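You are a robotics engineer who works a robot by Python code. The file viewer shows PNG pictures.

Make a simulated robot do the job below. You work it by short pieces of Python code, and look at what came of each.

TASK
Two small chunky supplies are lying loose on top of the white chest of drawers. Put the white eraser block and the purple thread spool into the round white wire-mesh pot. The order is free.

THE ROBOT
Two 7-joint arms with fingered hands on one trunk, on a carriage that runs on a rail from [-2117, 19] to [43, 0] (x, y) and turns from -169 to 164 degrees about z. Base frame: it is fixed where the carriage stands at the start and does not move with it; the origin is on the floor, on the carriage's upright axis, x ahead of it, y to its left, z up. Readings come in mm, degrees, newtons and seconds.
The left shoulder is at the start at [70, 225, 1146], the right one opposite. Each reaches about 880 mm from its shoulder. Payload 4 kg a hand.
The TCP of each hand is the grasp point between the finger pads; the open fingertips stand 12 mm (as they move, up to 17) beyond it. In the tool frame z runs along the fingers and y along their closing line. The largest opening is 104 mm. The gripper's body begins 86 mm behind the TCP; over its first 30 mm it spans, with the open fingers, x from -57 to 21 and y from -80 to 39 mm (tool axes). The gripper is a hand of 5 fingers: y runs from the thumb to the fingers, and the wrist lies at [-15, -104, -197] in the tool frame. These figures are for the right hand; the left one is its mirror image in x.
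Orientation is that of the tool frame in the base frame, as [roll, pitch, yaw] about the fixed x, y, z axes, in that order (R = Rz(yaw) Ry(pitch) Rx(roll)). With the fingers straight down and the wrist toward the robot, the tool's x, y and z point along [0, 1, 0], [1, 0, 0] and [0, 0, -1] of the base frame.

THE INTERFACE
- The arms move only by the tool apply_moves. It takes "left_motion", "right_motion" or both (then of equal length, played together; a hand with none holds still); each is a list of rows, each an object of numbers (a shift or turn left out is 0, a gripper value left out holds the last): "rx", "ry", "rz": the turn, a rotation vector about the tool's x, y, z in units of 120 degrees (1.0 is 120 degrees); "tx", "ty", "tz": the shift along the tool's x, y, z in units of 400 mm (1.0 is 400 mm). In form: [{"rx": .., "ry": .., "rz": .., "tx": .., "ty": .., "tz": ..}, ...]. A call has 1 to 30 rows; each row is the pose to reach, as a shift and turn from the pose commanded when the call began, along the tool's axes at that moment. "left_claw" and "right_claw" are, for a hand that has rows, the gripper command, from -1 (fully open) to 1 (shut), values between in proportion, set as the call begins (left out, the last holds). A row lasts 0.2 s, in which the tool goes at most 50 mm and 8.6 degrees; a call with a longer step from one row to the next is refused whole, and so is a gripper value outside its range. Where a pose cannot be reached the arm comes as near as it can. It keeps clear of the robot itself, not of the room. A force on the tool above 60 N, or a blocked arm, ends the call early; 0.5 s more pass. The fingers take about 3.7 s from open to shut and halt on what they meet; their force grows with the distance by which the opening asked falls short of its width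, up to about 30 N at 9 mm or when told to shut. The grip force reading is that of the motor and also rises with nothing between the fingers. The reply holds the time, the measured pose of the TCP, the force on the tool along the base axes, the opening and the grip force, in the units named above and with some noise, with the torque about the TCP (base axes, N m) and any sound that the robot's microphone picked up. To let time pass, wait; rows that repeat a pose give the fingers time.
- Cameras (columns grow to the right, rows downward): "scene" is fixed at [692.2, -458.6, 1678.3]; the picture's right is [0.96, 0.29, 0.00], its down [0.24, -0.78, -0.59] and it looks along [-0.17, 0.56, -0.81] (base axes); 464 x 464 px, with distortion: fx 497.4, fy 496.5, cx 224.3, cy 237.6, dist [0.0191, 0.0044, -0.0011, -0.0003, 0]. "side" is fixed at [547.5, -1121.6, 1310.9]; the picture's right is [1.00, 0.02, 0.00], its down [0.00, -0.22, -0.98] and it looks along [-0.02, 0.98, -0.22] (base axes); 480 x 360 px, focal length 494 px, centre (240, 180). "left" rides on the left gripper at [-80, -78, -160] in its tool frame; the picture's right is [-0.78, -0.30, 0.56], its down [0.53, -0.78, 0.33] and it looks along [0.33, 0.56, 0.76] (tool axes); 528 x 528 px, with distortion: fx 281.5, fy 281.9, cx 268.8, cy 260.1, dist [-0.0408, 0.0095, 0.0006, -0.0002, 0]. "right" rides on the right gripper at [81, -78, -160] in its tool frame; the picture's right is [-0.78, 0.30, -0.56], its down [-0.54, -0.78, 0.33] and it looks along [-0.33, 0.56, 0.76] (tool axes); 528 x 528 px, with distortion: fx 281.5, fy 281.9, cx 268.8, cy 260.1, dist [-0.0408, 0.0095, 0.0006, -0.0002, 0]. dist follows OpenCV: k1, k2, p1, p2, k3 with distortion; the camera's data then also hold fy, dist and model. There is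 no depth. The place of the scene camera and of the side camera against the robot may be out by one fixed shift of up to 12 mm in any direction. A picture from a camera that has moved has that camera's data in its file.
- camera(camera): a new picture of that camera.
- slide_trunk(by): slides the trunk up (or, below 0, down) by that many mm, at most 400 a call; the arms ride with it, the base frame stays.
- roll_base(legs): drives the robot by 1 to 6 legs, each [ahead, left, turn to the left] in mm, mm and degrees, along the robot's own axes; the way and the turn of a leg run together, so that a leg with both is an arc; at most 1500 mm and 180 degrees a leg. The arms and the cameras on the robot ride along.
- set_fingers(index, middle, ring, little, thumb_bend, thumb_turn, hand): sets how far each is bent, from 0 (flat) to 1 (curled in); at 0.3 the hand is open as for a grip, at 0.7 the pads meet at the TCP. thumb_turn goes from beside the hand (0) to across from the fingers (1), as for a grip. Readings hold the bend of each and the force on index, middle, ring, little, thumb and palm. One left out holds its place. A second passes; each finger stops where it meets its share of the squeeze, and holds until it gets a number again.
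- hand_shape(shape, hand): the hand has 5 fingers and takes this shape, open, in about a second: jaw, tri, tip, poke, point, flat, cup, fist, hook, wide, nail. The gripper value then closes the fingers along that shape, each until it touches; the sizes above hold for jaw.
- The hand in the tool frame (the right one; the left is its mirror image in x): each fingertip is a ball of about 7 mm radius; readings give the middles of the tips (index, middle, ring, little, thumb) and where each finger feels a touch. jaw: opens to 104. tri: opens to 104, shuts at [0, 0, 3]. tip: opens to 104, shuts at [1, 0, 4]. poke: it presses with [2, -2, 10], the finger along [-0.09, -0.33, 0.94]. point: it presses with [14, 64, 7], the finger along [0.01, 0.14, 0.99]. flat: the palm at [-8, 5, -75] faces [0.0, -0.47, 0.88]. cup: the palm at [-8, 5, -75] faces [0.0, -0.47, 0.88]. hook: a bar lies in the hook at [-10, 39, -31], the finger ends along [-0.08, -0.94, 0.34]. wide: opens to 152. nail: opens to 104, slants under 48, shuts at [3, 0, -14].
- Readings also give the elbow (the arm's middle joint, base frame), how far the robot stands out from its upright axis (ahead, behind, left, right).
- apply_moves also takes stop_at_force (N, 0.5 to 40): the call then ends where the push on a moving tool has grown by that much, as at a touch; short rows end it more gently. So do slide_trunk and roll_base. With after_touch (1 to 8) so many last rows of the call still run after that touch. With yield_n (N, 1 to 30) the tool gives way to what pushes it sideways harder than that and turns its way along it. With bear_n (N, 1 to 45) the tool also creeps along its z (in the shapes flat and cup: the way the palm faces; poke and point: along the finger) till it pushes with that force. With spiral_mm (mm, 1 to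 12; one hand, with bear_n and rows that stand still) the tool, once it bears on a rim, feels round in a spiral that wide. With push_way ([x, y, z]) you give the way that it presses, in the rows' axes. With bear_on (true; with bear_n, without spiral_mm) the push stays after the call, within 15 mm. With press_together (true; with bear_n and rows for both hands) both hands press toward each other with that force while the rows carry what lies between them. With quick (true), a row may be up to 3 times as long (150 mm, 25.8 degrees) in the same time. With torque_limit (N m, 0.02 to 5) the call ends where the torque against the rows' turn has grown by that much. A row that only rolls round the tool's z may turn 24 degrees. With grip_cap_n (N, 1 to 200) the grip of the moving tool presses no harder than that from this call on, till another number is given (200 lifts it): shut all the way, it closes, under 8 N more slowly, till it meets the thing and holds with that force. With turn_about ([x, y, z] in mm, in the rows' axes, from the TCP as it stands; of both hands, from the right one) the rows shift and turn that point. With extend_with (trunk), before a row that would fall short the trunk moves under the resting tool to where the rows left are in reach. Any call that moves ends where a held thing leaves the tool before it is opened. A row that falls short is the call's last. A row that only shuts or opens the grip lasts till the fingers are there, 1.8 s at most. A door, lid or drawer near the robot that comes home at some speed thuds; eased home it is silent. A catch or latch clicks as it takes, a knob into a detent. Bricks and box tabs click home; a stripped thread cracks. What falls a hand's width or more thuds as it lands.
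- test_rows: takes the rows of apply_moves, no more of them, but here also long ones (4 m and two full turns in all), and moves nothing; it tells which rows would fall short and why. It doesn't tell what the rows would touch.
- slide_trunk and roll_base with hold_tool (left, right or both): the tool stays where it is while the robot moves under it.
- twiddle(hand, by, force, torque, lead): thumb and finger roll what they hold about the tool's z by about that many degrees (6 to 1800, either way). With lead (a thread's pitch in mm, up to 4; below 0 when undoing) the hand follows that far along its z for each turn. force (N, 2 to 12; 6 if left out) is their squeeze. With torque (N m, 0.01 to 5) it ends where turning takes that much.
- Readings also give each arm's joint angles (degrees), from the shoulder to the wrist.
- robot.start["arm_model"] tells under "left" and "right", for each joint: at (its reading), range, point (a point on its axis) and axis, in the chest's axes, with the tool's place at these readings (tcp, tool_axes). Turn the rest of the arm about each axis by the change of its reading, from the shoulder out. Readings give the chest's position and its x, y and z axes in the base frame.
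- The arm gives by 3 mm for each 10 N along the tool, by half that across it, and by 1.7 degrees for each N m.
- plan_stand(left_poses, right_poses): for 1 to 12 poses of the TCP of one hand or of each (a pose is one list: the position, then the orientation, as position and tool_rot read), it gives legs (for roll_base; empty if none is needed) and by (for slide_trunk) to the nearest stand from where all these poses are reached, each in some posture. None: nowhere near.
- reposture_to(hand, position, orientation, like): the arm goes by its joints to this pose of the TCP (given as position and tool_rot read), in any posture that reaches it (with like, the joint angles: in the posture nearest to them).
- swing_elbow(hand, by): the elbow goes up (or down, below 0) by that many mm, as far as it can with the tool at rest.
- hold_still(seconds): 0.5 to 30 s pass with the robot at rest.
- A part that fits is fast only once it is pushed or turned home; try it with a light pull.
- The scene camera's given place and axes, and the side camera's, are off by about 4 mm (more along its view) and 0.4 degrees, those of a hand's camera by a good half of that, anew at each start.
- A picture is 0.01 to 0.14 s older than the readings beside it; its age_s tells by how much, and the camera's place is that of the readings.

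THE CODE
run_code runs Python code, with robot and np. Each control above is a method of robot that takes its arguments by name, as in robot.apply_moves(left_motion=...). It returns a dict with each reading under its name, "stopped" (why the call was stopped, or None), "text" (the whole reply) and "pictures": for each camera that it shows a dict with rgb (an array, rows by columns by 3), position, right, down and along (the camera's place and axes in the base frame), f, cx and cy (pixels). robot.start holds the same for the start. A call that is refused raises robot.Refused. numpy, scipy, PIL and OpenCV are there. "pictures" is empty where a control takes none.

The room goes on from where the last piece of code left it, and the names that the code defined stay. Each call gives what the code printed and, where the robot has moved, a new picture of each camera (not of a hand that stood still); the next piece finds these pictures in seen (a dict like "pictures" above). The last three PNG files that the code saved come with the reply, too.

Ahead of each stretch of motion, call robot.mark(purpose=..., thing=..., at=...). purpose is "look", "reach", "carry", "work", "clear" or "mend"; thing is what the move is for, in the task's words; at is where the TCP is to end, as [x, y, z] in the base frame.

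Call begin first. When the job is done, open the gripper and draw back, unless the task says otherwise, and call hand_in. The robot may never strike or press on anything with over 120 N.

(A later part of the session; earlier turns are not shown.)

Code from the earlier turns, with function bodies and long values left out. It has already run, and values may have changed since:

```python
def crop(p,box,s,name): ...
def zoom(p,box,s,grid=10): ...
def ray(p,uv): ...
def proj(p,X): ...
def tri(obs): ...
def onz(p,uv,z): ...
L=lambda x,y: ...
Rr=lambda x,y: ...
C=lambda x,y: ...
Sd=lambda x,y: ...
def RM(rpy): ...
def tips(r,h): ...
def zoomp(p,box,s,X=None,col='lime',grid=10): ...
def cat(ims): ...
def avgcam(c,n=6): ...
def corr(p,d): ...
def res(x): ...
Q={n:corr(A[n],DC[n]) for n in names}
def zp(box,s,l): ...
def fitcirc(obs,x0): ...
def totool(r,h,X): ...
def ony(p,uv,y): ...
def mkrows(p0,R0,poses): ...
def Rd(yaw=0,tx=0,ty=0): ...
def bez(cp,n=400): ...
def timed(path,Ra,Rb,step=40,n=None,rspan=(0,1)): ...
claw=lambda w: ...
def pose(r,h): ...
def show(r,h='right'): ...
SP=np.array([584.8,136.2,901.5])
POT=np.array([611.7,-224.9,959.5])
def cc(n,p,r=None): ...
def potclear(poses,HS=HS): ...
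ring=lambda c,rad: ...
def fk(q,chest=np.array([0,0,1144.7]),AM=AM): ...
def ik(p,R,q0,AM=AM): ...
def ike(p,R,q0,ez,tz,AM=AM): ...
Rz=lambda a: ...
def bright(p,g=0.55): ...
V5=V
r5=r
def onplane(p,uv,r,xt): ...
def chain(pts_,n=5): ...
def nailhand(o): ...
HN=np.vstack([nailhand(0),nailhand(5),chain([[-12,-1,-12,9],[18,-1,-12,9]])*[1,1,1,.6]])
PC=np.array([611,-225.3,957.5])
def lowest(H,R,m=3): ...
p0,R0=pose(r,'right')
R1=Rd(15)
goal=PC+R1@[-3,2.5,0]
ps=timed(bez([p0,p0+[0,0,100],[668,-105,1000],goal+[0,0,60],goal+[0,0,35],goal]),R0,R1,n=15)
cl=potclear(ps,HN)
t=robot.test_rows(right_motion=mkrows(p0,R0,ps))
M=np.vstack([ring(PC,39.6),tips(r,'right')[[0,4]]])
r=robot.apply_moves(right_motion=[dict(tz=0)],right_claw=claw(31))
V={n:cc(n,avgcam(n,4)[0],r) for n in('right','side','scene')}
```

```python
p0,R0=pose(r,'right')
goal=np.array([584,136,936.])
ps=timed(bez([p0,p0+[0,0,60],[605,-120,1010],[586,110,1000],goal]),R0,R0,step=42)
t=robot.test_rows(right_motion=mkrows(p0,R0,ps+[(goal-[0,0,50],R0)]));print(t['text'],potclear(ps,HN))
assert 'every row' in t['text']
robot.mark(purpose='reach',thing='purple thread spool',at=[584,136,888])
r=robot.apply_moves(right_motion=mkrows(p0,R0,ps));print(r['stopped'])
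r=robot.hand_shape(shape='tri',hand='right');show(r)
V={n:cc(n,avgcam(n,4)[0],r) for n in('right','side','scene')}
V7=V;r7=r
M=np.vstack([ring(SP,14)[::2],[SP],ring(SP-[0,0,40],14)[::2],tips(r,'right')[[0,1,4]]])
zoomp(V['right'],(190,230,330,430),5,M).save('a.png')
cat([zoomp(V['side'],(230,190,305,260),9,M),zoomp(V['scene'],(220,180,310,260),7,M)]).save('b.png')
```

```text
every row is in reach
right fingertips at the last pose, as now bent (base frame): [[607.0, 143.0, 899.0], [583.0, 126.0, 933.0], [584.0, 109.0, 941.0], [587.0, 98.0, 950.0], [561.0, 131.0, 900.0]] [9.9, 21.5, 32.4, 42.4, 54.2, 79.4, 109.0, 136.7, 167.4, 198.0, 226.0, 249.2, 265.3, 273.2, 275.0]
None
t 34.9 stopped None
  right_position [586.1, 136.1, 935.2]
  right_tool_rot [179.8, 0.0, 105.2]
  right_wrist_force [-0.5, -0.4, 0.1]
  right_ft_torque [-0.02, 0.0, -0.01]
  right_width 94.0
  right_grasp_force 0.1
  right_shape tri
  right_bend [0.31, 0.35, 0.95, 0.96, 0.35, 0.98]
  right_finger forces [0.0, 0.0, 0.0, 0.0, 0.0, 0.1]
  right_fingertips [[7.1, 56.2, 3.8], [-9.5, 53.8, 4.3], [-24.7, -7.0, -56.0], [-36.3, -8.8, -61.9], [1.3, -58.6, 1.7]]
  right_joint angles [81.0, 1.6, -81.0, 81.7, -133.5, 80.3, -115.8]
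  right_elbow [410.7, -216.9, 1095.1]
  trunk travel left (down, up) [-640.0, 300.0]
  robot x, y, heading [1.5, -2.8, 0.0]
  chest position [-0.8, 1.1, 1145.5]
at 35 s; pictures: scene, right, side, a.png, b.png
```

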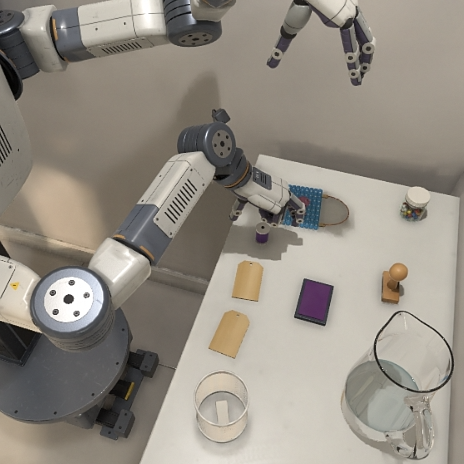

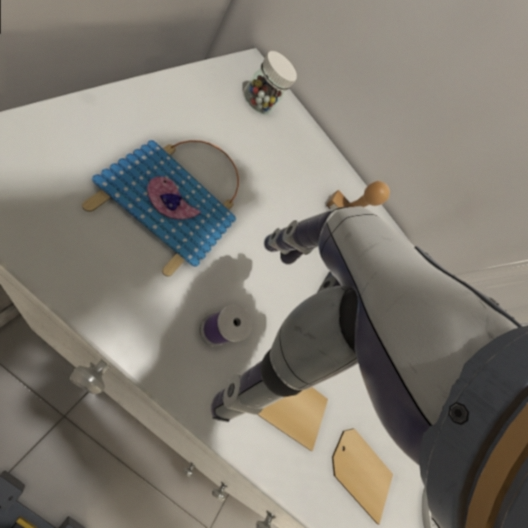

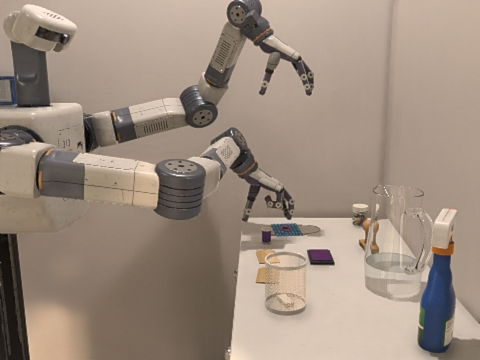

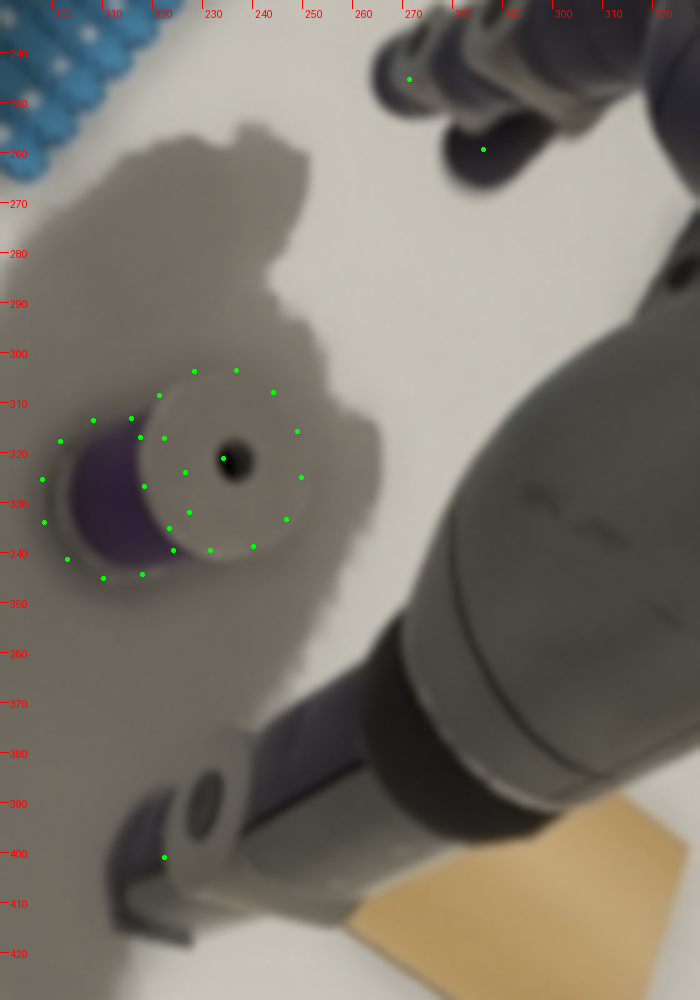

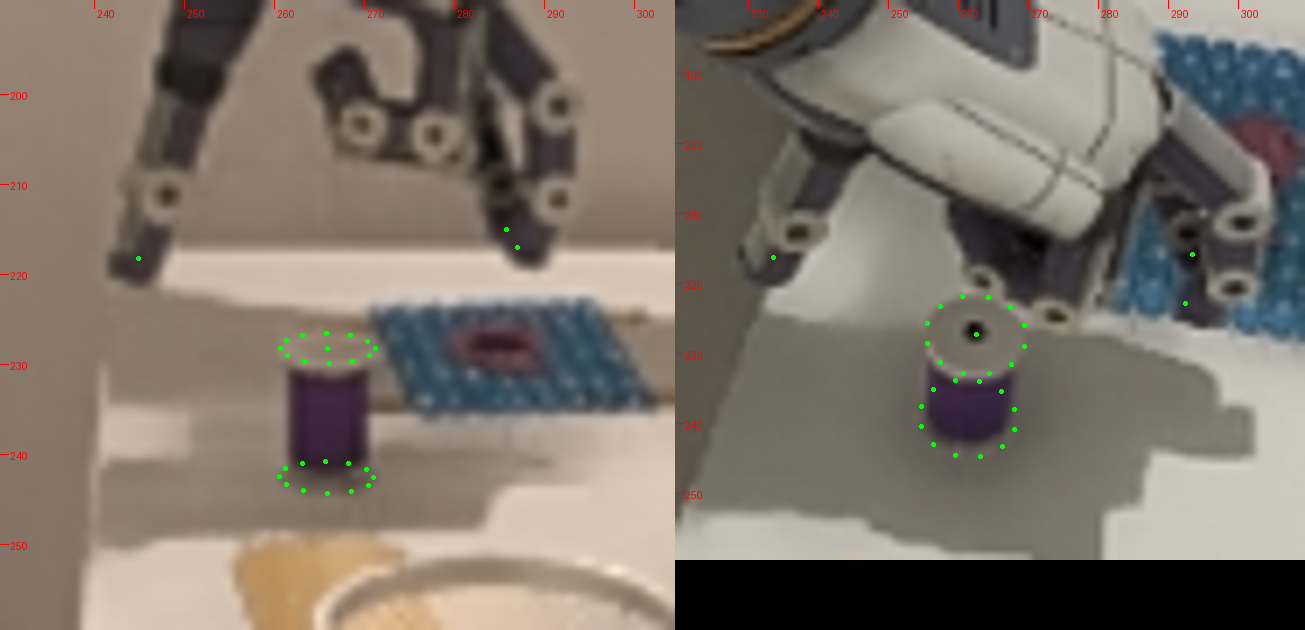

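```python
s=onz(V7['right'],zp((190,230),5,[(233,461)])[0],900);d_=totool(r,'right',s);print(s,d_)
sh=np.array([d_[0],d_[1]+0.8,935.2-886.5])
u=np.arange(1,9)/8;u=3*u**2-2*u**3
r=robot.apply_moves(right_motion=[dict(tx=sh[0]*a/400,ty=sh[1]*a/400,tz=sh[2]*a/400) for a in u],right_claw=claw(40));show(r)
V={n:cc(n,avgcam(n,4)[0],r) for n in('right','side','scene')}
M=np.vstack([ring(s,14)[::2],[s],tips(r,'right')[[0,1,4]]])
cat([zoomp(bright(V['right'],.7),(210,250,320,380),6,M),zoomp(V['side'],(240,200,295,255),12,M)]).save('a.png')
```

```text
[586.29 134.32 900.  ] [-1.77 -0.41 35.2 ]
t 37.1 stopped None
  right_position [586.3, 134.7, 887.8]
  right_tool_rot [179.8, 0.0, 105.2]
  right_wrist_force [0.0, -0.4, 0.4]
  right_ft_torque [-0.03, -0.02, 0.03]
  right_width 40.5
  right_grasp_force 0.1
  right_shape tri
  right_bend [0.54, 0.55, 0.95, 0.96, 0.54, 1.0]
  right_finger forces [0.0, 0.0, 0.1, 0.1, 0.0, 0.0]
  right_fingertips [[9.3, 26.4, 4.0], [-7.8, 27.5, 3.5], [-24.6, -7.0, -54.9], [-36.3, -8.8, -61.9], [-0.2, -27.0, 2.7]]
  right_joint angles [76.5, 1.9, -83.4, 80.7, -137.6, 76.8, -114.8]
  right_elbow [402.5, -217.4, 1067.3]
  right joints allow a turn about the tool's z of [60.0, -40.0]
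  trunk travel left (down, up) [-640.0, 300.0]
  robot x, y, heading [1.5, -2.8, 0.0]
  chest position [-0.9, 1.1, 1146.0]
at 37 s; pictures: scene, right, side, a.png
```

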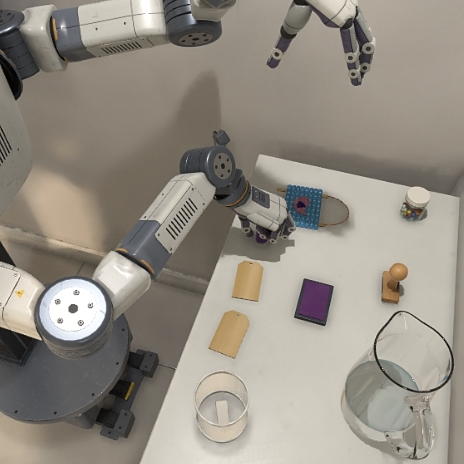

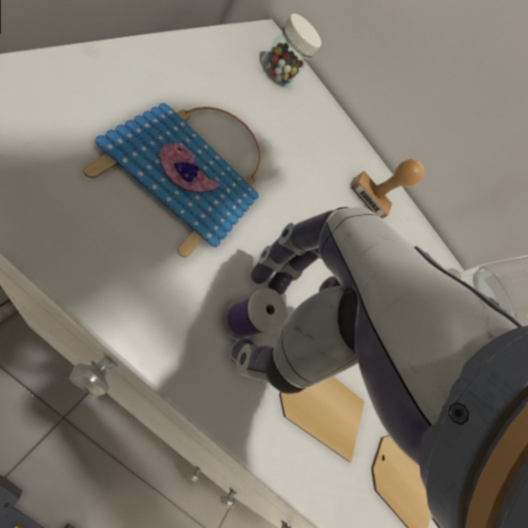

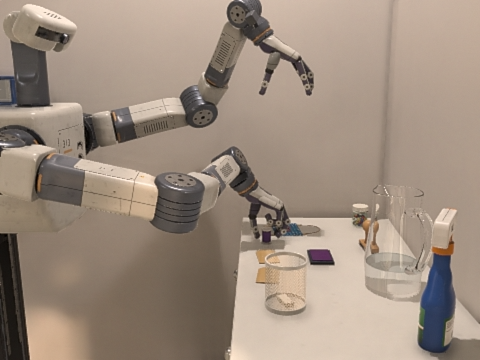

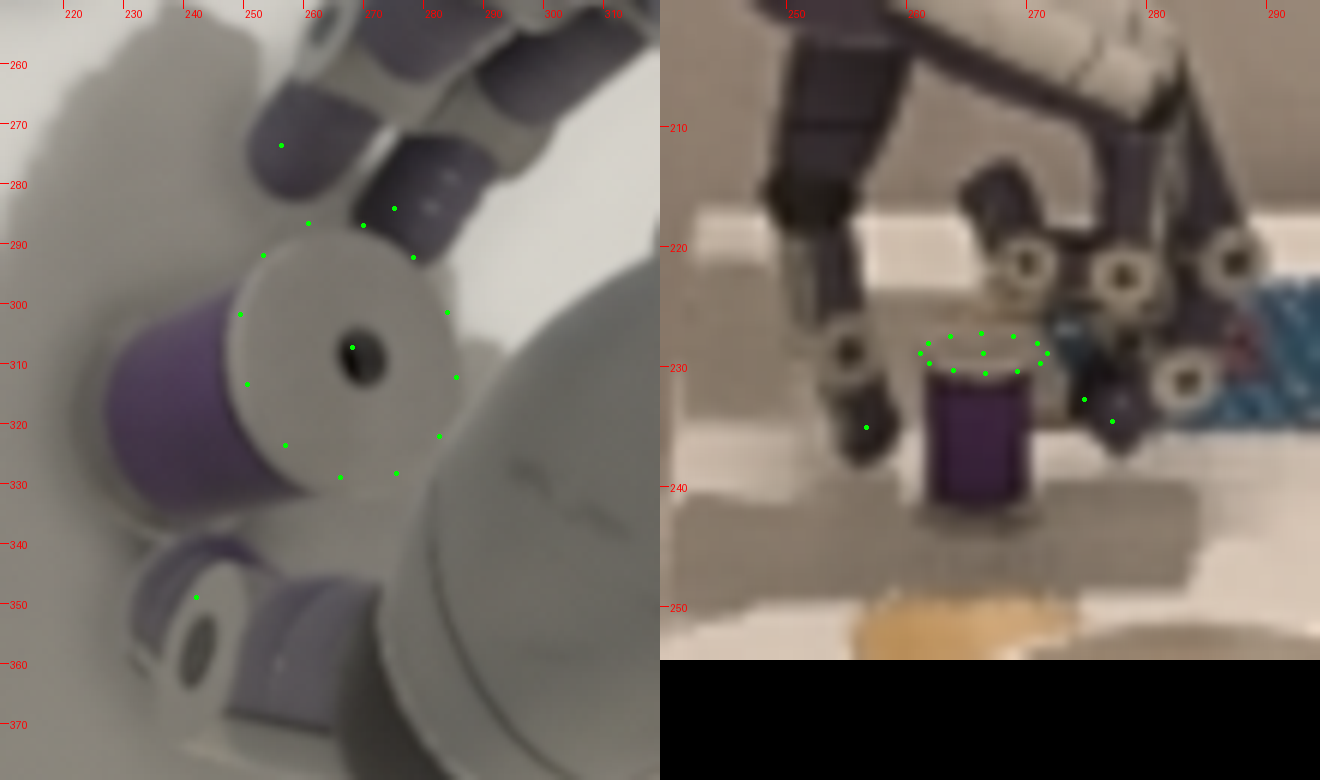

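```python
r=robot.apply_moves(right_motion=[dict(tz=0)],right_claw=1,grip_cap_n=6);show(r)
V={n:cc(n,avgcam(n,4)[0],r) for n in('right','side')}
V8=V;r8=r
M=np.vstack([ring(s,14)[::2],[s],tips(r,'right')[[0,1,4]]])
cat([zoomp(bright(V['right'],.7),(210,250,320,380),6,M),zoomp(V['side'],(240,200,295,255),12,M)]).save('a.png')
```

```text
t 39.5 stopped None
  right_position [586.4, 134.6, 887.9]
  right_tool_rot [179.8, 0.0, 105.2]
  right_wrist_force [0.0, -0.3, 0.0]
  right_mean force [0.03, -0.01, 0.26]
  right_ft_torque [0.04, -0.02, -0.01]
  right_width 9.8
  right_grasp_force 4.1
  right_shape tri
  right_bend [0.67, 0.69, 0.98, 0.99, 0.65, 1.0]
  right_finger forces [2.7, 0.9, 0.0, 0.1, 3.5, 0.0]
  right_fingertips [[8.7, 11.0, 3.9], [-9.2, 8.9, 3.3], [-24.9, -6.7, -60.7], [-36.5, -7.4, -65.6], [0.6, -14.8, 2.4]]
  right_touch [[6.1, 5.4, 4.2], [-4.7, 5.1, 2.9], None, None, [1.4, -10.4, 1.1]]
  right_joint angles [76.5, 1.9, -83.4, 80.7, -137.6, 76.8, -114.8]
  right_elbow [402.5, -217.4, 1067.3]
  right joints allow a turn about the tool's z of [60.0, -40.0]
  trunk travel left (down, up) [-640.0, 300.0]
  robot x, y, heading [1.5, -2.8, 0.0]
  chest position [-0.8, 1.1, 1146.0]
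at 39 s; pictures: scene, right, side, a.png
```

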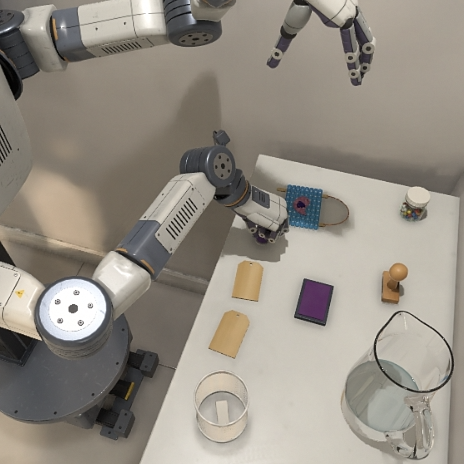

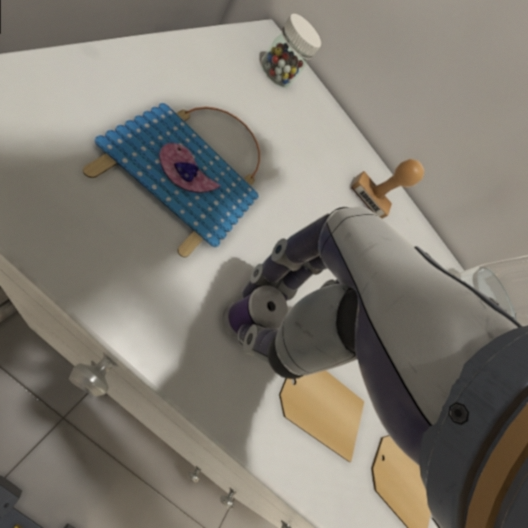

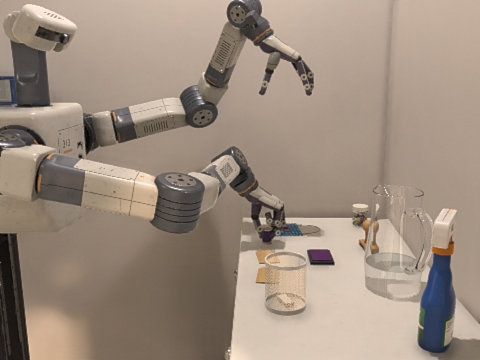

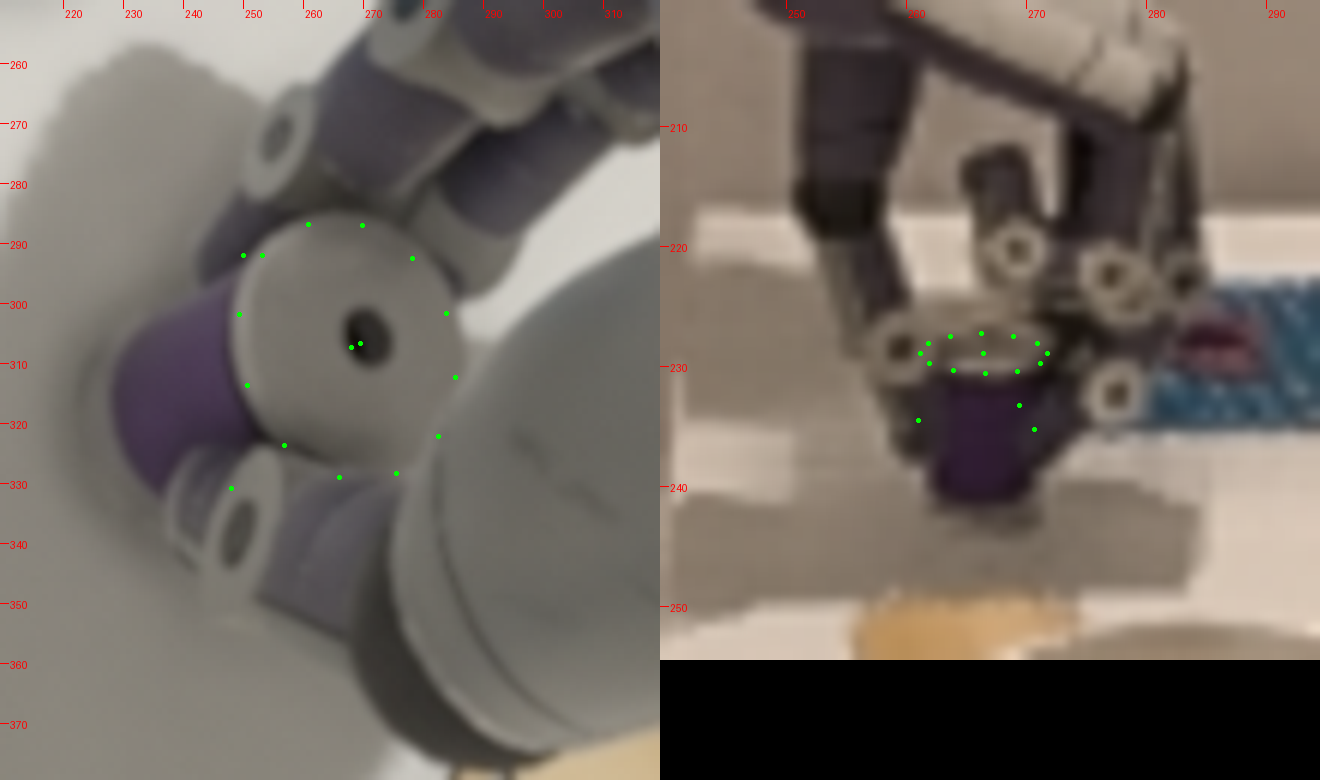

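```python
robot.mark(purpose='carry',thing='purple thread spool',at=[611,-225,940])
r=robot.apply_moves(right_motion=[dict(tz=-z/400) for z in (4,14,25,32)]);show(r)
V={n:cc(n,avgcam(n,6)[0],r) for n in('right','side')}
V9=V;r9=r
cat([zoom(bright(V8['right'],.7),(215,255,305,365),6),zoom(bright(V['right'],.7),(215,255,305,365),6)]).save('a.png')
zoomp(V['side'],(235,185,300,250),15,tips(r,'right')[[0,1,4]]).save('b.png')
```

```text
t 40.8 stopped None
  right_position [586.7, 133.4, 918.6]
  right_tool_rot [179.8, 0.0, 105.2]
  right_wrist_force [-0.9, 1.2, 1.1]
  right_ft_torque [0.01, 0.0, -0.02]
  right_width 8.8
  right_grasp_force 4.1
  right_shape tri
  right_bend [0.66, 0.69, 1.0, 1.0, 0.65, 1.0]
  right_finger forces [3.2, 0.9, 0.0, 0.0, 4.0, 0.0]
  right_fingertips [[8.4, 11.0, 4.7], [-9.2, 8.9, 3.3], [-25.6, -5.2, -62.2], [-36.3, -5.9, -67.6], [0.6, -14.8, 2.4]]
  right_touch [[5.5, 5.3, 4.5], [-5.9, 5.2, 3.0], None, None, [1.0, -10.1, -0.3]]
  right_joint angles [79.4, 1.9, -81.8, 81.7, -135.0, 79.2, -115.5]
  right_elbow [403.0, -215.3, 1087.4]
  right joints allow a turn about the tool's z of [60.0, -40.0]
  trunk travel left (down, up) [-640.0, 300.0]
  robot x, y, heading [1.5, -2.8, 0.0]
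  chest position [-0.8, 1.1, 1146.0]
at 41 s; pictures: scene, right, side, a.png, b.png
```

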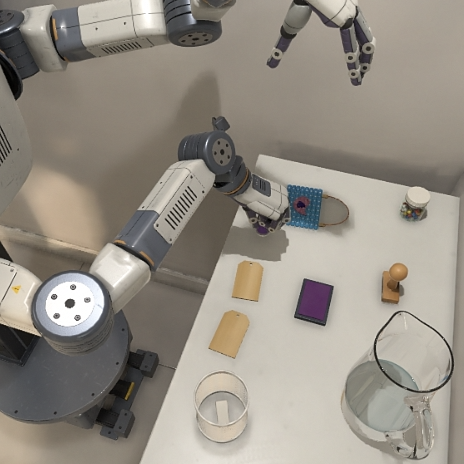

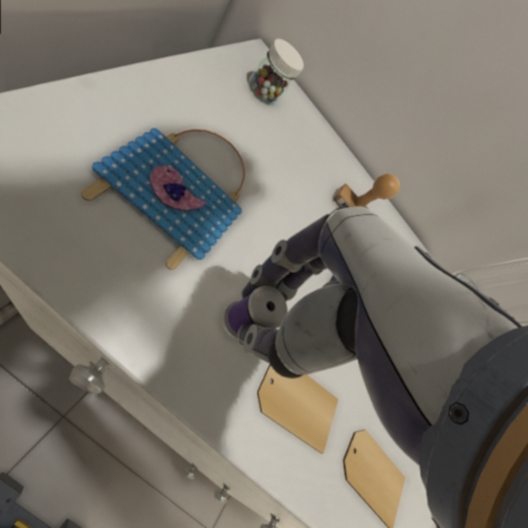

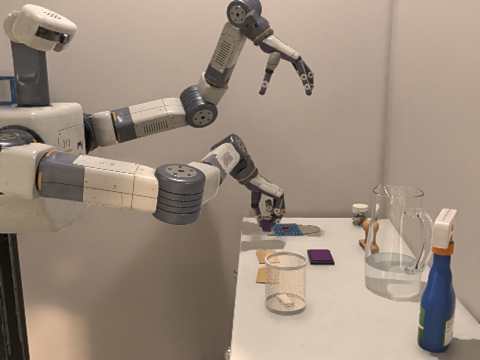

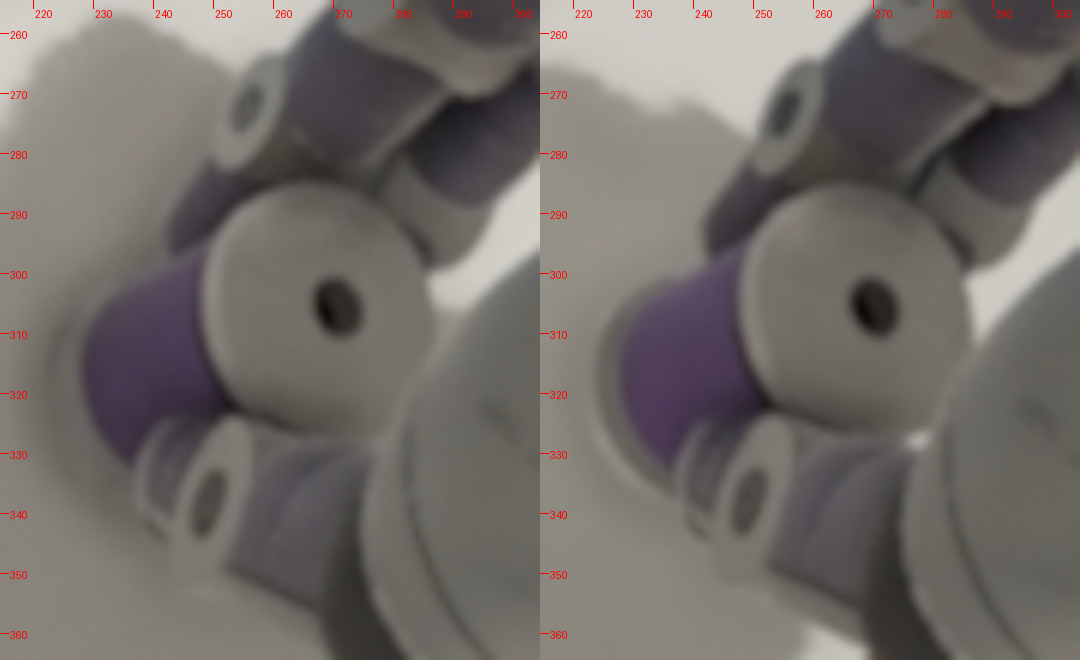

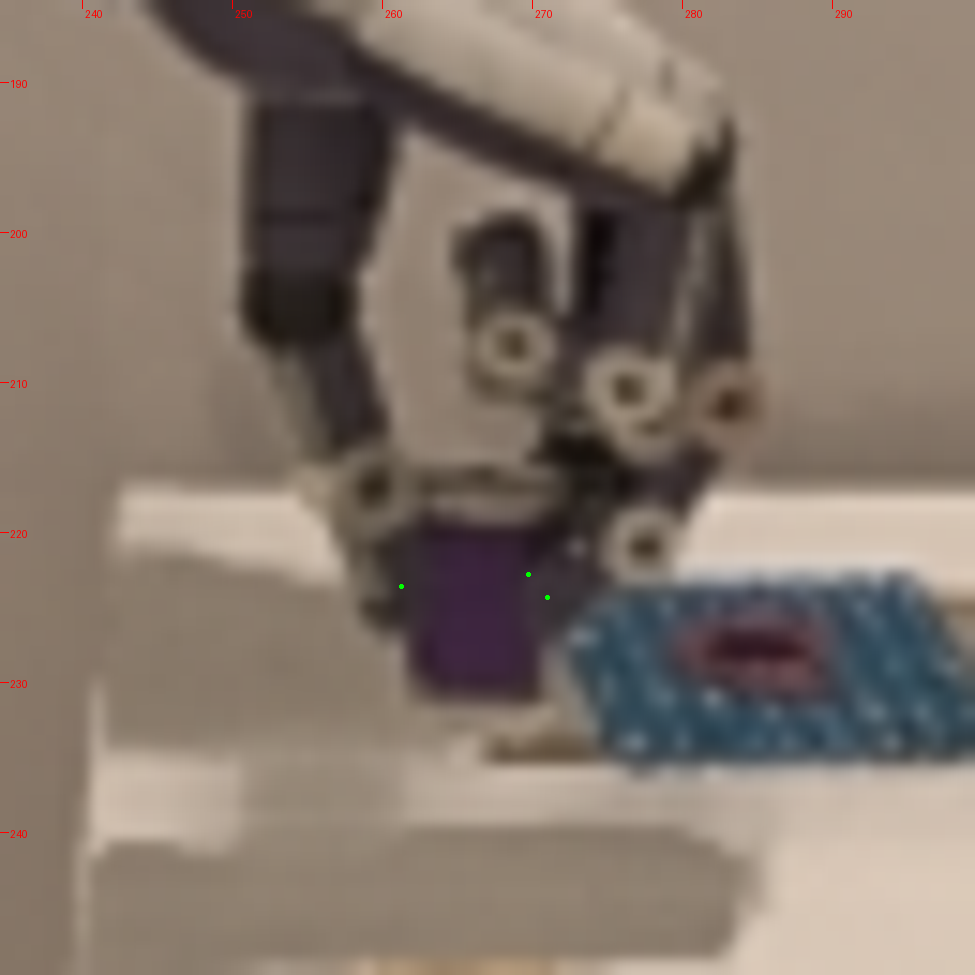

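```python
for n,uv,xt in[('mid DIP',(646,547),-17),('mid PIP',(729,402),-19),('th IP',(374,490),-9),('th tip',(395,590),0)]:
    print(n,onplane(V9['side'],zp((235,185),15,[uv])[0],r9,xt))
def trihand(o):
    return np.vstack([chain([[0,-14.8-o,2.5,8.3],[0,-21-.7*o,-18,10],[0,-34-.3*o,-53,11],[0,-32,-95,16]]),
      chain([[8.5,10.5+1.4*o,4,7.8],[9,20+1.1*o,-10,8.5],[9,27+.7*o,-35,10],[9,27,-78,13]]),
      chain([[-9,9.5+1.5*o,3.5,7.8],[-9,25+1.25*o,-7,8.7],[-10,39+.8*o,-33,10],[-10,29,-80,12]]),
      chain([[-27,25,-80,11],[-27,25,-35,9.5],[-25,0,-40,8.5]]),
      chain([[-45,19,-80,12],[-43,15,-45,8.5],[-40,-4,-50,8]]),[[-15,-55,-135,42]]])
HT=np.vstack([trihand(0),trihand(8),[[0,-1,20,17]]])
p0,R0=pose(r,'right')
b=lowest(HT,Rd(0),m=3);print(b)
goal=PC+Rz(15)@b
ps=timed(bez([p0,p0+[0,-15,70],[600,-90,1030],goal+[0,0,100],goal+[0,0,70],goal]),R0,R0,step=36)
cl=potclear(ps,HT);print(goal,len(ps),cl)
t=robot.test_rows(right_motion=mkrows(p0,R0,ps));print(t['text'])
assert min(cl[:-3])>10 and min(cl)>2.5 and 'every row' in t['text']
robot.mark(purpose='carry',thing='purple thread spool',at=[float(x) for x in goal])
r=robot.apply_moves(right_motion=mkrows(p0,R0,ps));show(r)
V={n:cc(n,avgcam(n,4)[0],r) for n in('right','side','scene')}
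M=np.vstack([ring(PC,39.6),tips(r,'right')[[0,1,4]]])
zoomp(V['right'],(180,220,350,400),5,M).save('a.png')
zoomp(V['side'],(250,215,325,320),9,M).save('b.png')
```

```text
mid DIP [-17.    24.37  -6.91]
mid PIP [-19.    38.59 -32.67]
th IP [ -9.   -22.68 -18.69]
th tip [  0.   -16.2    2.78]
[-4.    2.    2.72]
[ 606.62 -224.4   960.22] 19 [269.8, 266.4, 257.7, 243.6, 225.3, 204.0, 181.1, 158.5, 132.4, 102.3, 74.7, 52.1, 37.8, 32.0, 26.1, 17.9, 9.6, 3.7, 3.0]
every row is in reach
right fingertips at the last pose, as now bent (base frame): [[613.0, -212.0, 956.0], [616.0, -230.0, 958.0], [605.0, -250.0, 1023.0], [608.0, -260.0, 1029.0], [590.0, -228.0, 958.0]]
t 45.2 stopped None
  right_position [604.6, -222.5, 960.5]
  right_tool_rot [179.8, 0.0, 105.2]
  right_wrist_force [-0.4, -0.9, 0.4]
  right_ft_torque [0.01, 0.01, 0.03]
  right_width 7.8
  right_grasp_force 3.5
  right_shape tri
  right_bend [0.66, 0.69, 1.0, 1.0, 0.65, 1.0]
  right_finger forces [3.9, 0.4, 0.0, 0.1, 4.4, 0.0]
  right_fingertips [[8.4, 11.0, 4.7], [-9.0, 9.6, 4.2], [-25.0, -4.2, -63.1], [-36.6, -6.3, -68.2], [0.5, -14.6, 3.6]]
  right_touch [[5.6, 6.1, 4.4], [-4.8, 3.6, 4.0], None, None, [1.9, -9.8, 0.3]]
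  right_joint angles [75.8, 53.4, -69.3, 103.9, -116.7, 69.7, -145.1]
  right_elbow [284.6, -488.8, 1099.2]
  right joints allow a turn about the tool's z of [330.0, -20.0]
  trunk travel left (down, up) [-640.0, 300.0]
  robot x, y, heading [1.5, -2.8, 0.0]
  chest position [-0.2, -1.2, 1145.8]
at 45 s; pictures: scene, right, side, a.png, b.png
```

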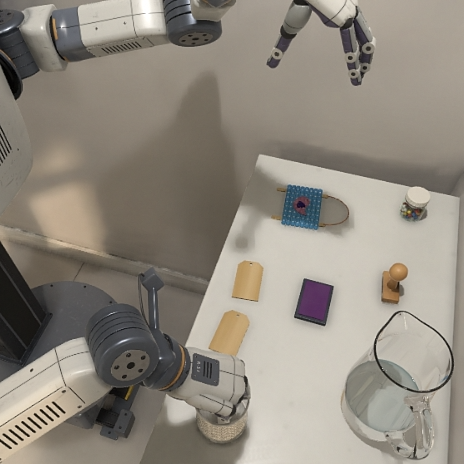

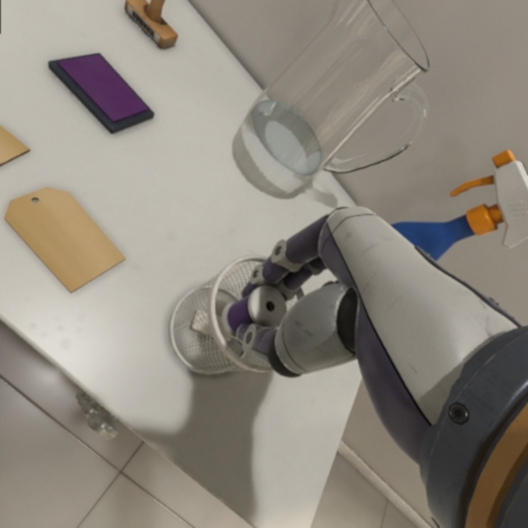

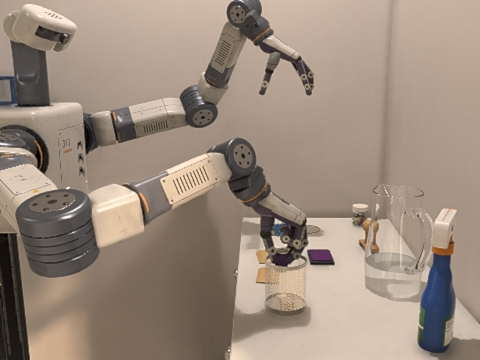

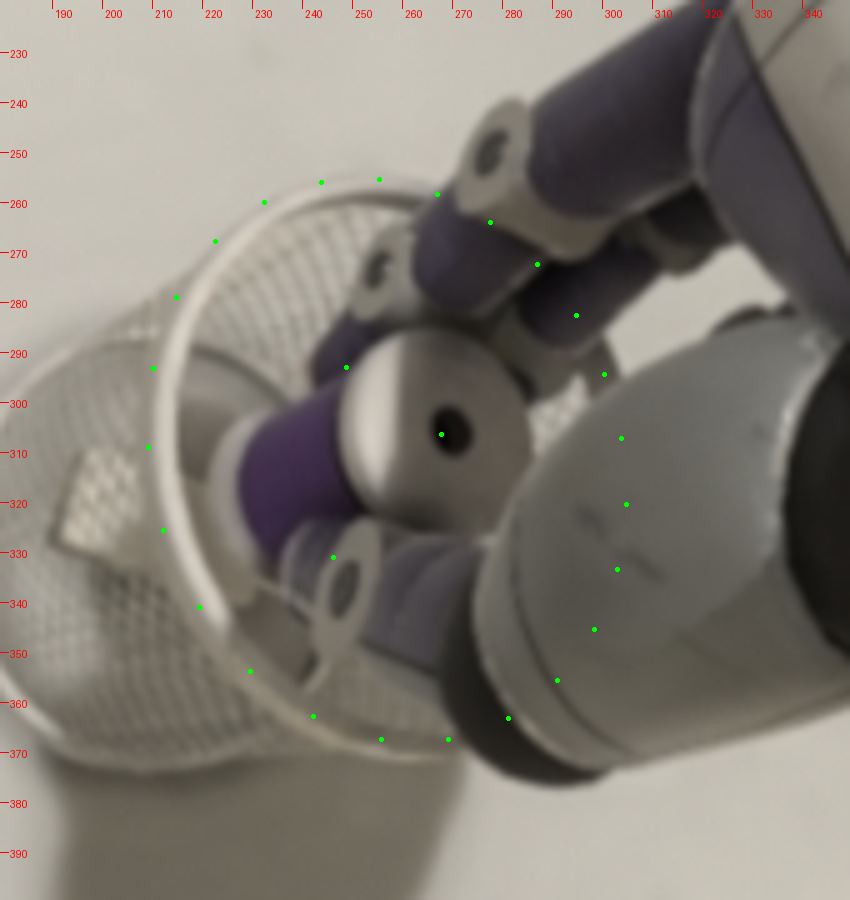

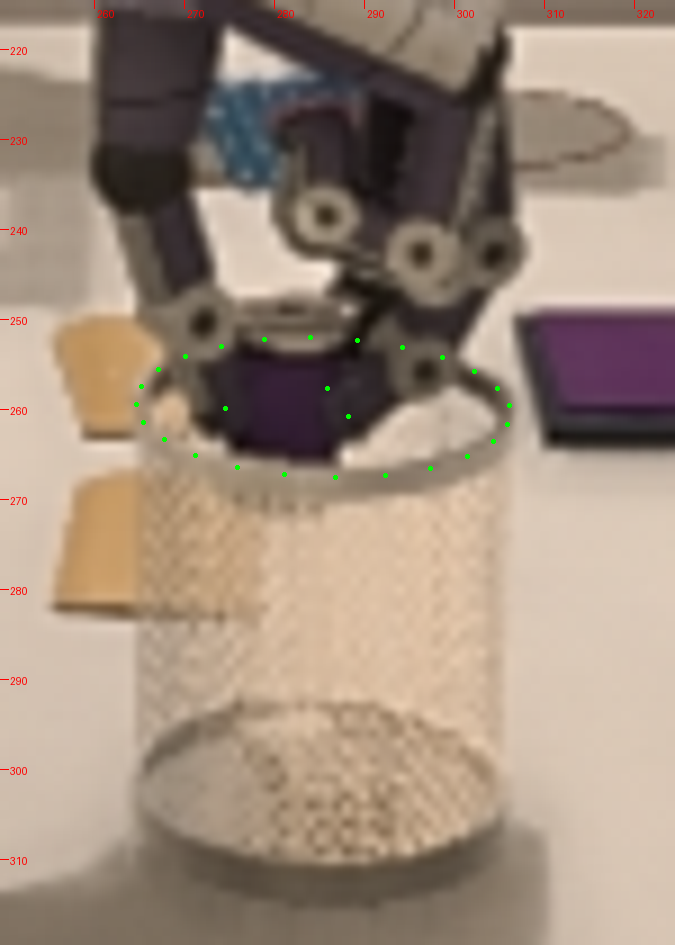

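```python
robot.mark(purpose='clear',thing='purple thread spool',at=[606,-225.5,957.5])
r=robot.apply_moves(right_motion=[dict(tx=-3.2*a/400,ty=0.6*a/400,tz=3*a/400) for a in (.4,.75,.92,1,1)],right_claw=claw(31));show(r)
V={n:cc(n,avgcam(n,4)[0],r) for n in('right','side','scene')}
cat([zoom(V['right'],(150,240,300,400),4),zoom(V['side'],(255,240,320,320),8)]).save('a.png')
```

```text
t 46.7 stopped None
  right_position [606.3, -226.5, 958.9]
  right_tool_rot [179.7, 0.0, 105.2]
  right_wrist_force [-0.6, -0.5, 2.6]
  right_ft_torque [-0.01, -0.04, -0.02]
  right_width 31.1
  right_grasp_force 0.1
  right_shape tri
  right_bend [0.57, 0.58, 0.95, 0.97, 0.58, 1.0]
  right_finger forces [0.0, 2.4, 0.0, 0.0, 1.1, 0.0]
  right_fingertips [[8.9, 23.5, 4.2], [-8.9, 22.0, 3.9], [-24.9, -6.5, -54.8], [-36.4, -6.9, -62.2], [-0.8, -23.1, 3.3]]
  right_touch [None, [-8.5, 39.0, 1.0], None, None, [-0.2, -32.6, 0.9]]
  right_joint angles [75.5, 53.6, -69.3, 103.3, -116.6, 69.1, -145.8]
  right_elbow [284.4, -488.3, 1097.7]
  right joints allow a turn about the tool's z of [330.0, -20.0]
  trunk travel left (down, up) [-640.0, 300.0]
  robot x, y, heading [1.5, -2.8, 0.0]
  chest position [-0.4, -1.1, 1145.8]
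at 47 s; pictures: scene, right, side, a.png
```

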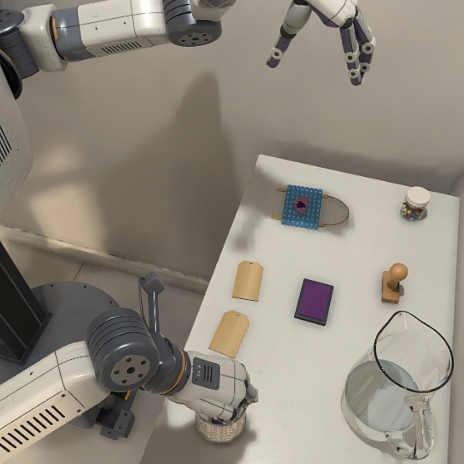

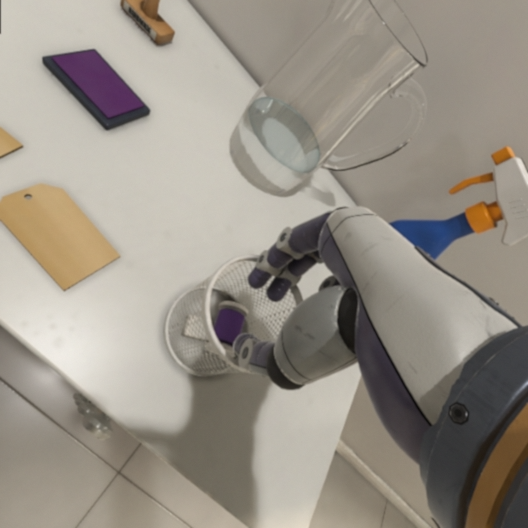

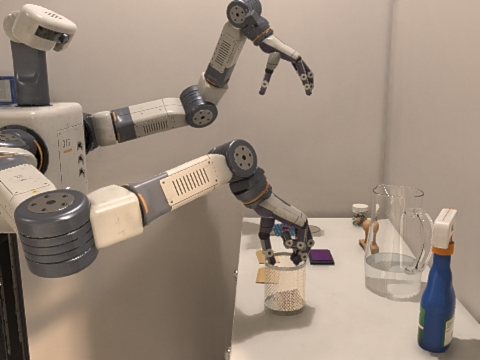

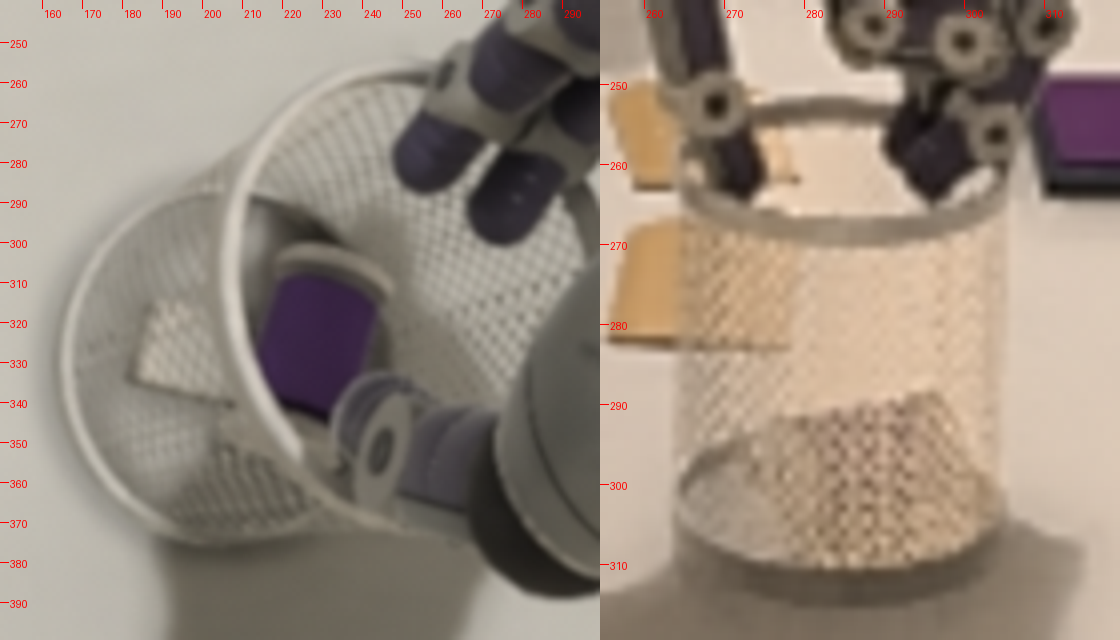

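```python
robot.mark(purpose='clear',thing='round white wire-mesh pot',at=[510,-235,1100])
r=robot.apply_moves(right_motion=[dict(tz=-z/400) for z in (1.5,7,20,36,50)],right_claw=claw(25));print(r['stopped'],r['right_finger forces'],r['right_wrist_force'],r.get('heard'))
assert max(r['right_finger forces'])<0.4
p0,R0=pose(r,'right');goal=np.array([510,-235,1100.])
ps=timed(bez([p0,p0+[-10,0,55],goal]),R0,Rd(5),n=8)
t=robot.test_rows(right_motion=mkrows(p0,R0,ps));assert 'every row' in t['text'],t['text']
r=robot.apply_moves(right_motion=mkrows(p0,R0,ps),right_claw=-1);show(r)
V={n:cc(n,avgcam(n,4)[0],r) for n in('right','side','scene')}
M=ring(POT,39.6)
cat([zoomp(V['scene'],(185,362,260,450),7,M),zoomp(V['side'],(255,240,320,320),8,M)]).save('a.png')
cat([zoom(Q['scene'],(150,150,464,464),2,50),zoom(V['scene'],(150,150,464,464),2,50)]).save('b.png')
```

```text
stopped in row 3 (right hand): the held thing left the tool; the commanded pose is now the measured one [0.1, 0.0, 0.0, 0.0, 0.1, 0.1] [0.4, -0.2, -0.6] None
t 49.7 stopped None
  right_position [510.3, -234.8, 1100.2]
  right_tool_rot [179.9, 0.1, 95.3]
  right_wrist_force [-0.4, -0.8, 0.1]
  right_ft_torque [0.02, 0.0, 0.0]
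  right_width 99.2
  right_grasp_force 0.1
  right_shape tri
  right_bend [0.3, 0.3, 0.95, 0.96, 0.33, 0.98]
  right_finger forces [0.1, 0.1, 0.0, 0.1, 0.1, 0.0]
  right_fingertips [[8.4, 58.0, 3.4], [-9.6, 59.1, 3.9], [-24.8, -7.0, -54.2], [-35.6, -8.7, -61.9], [-0.5, -59.9, 1.1]]
  right_joint angles [90.2, 58.9, -61.0, 118.8, -105.7, 93.0, -129.7]
  right_elbow [261.3, -505.3, 1156.4]
  right joints allow a turn about the tool's z of [320.0, -30.0]
  trunk travel left (down, up) [-641.0, 299.0]
  robot x, y, heading [1.5, -2.8, 0.0]
  chest position [0.0, -1.2, 1145.8]
at 50 s; pictures: scene, right, side, a.png, b.png
```

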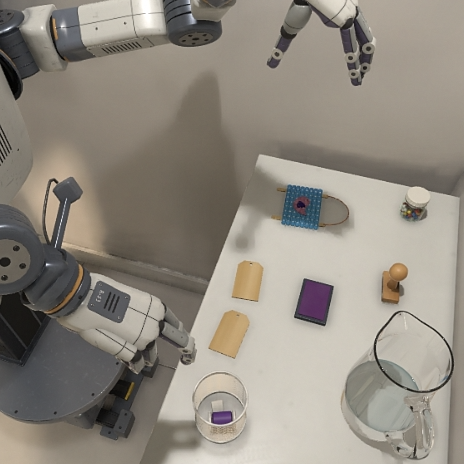

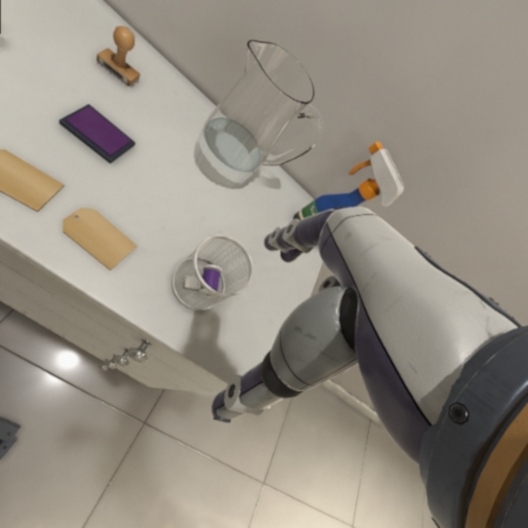

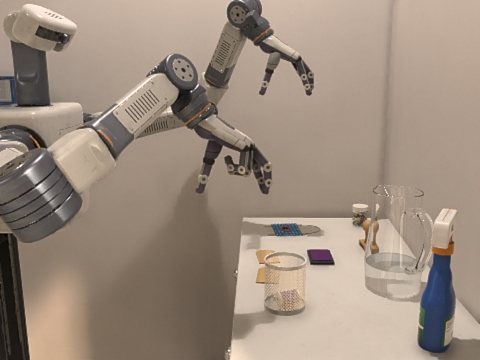

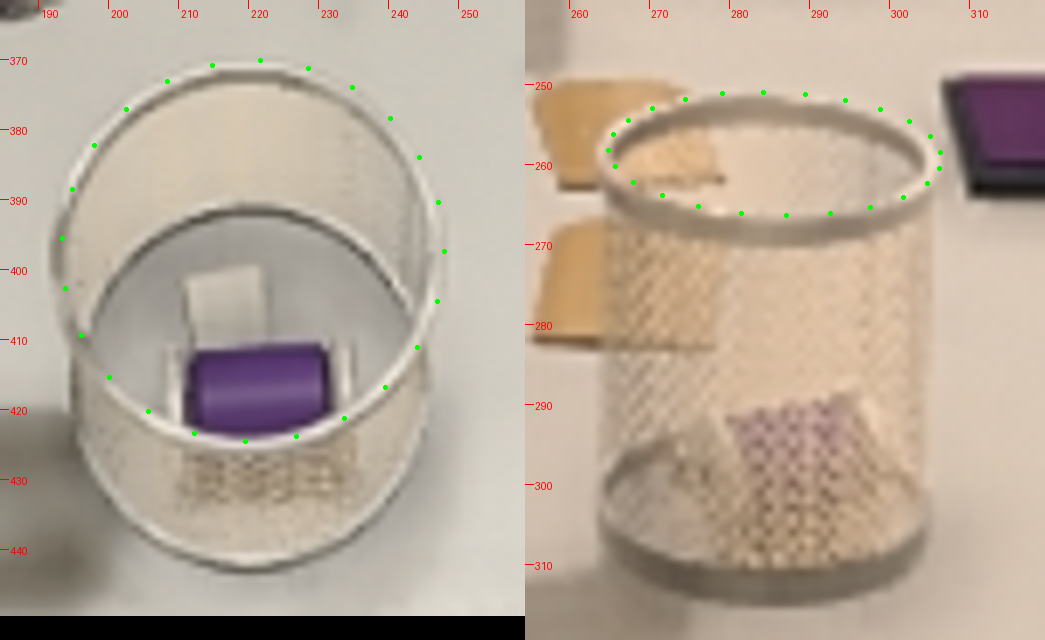

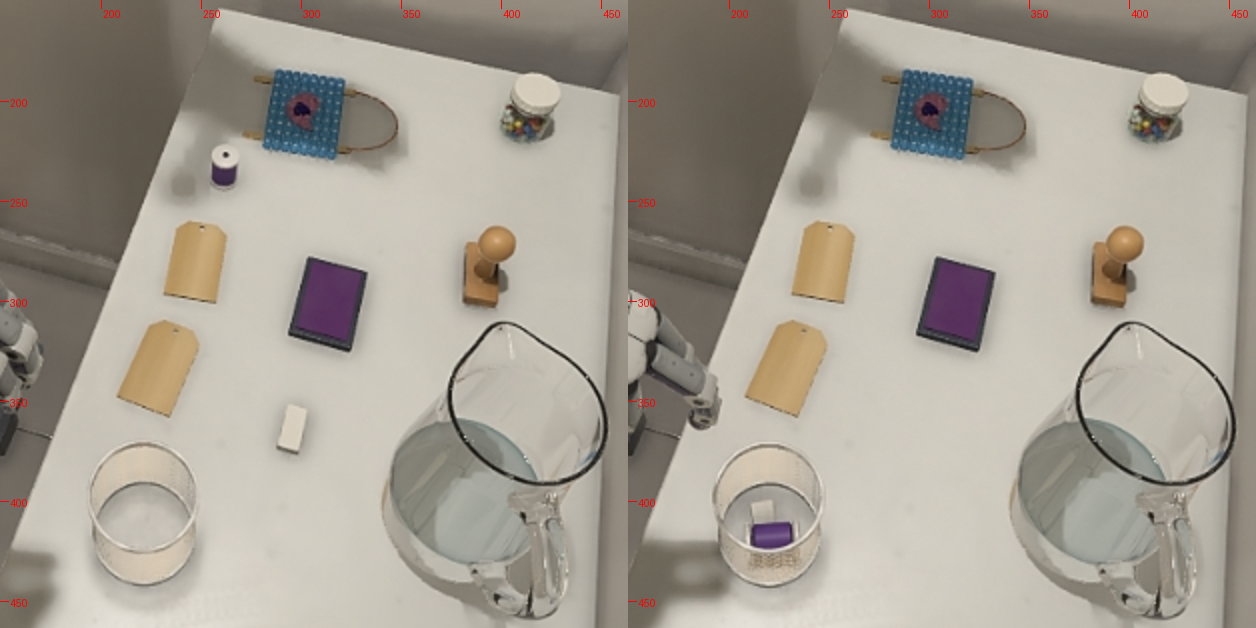

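Request:
hand_in()

```text
Handed in.
```

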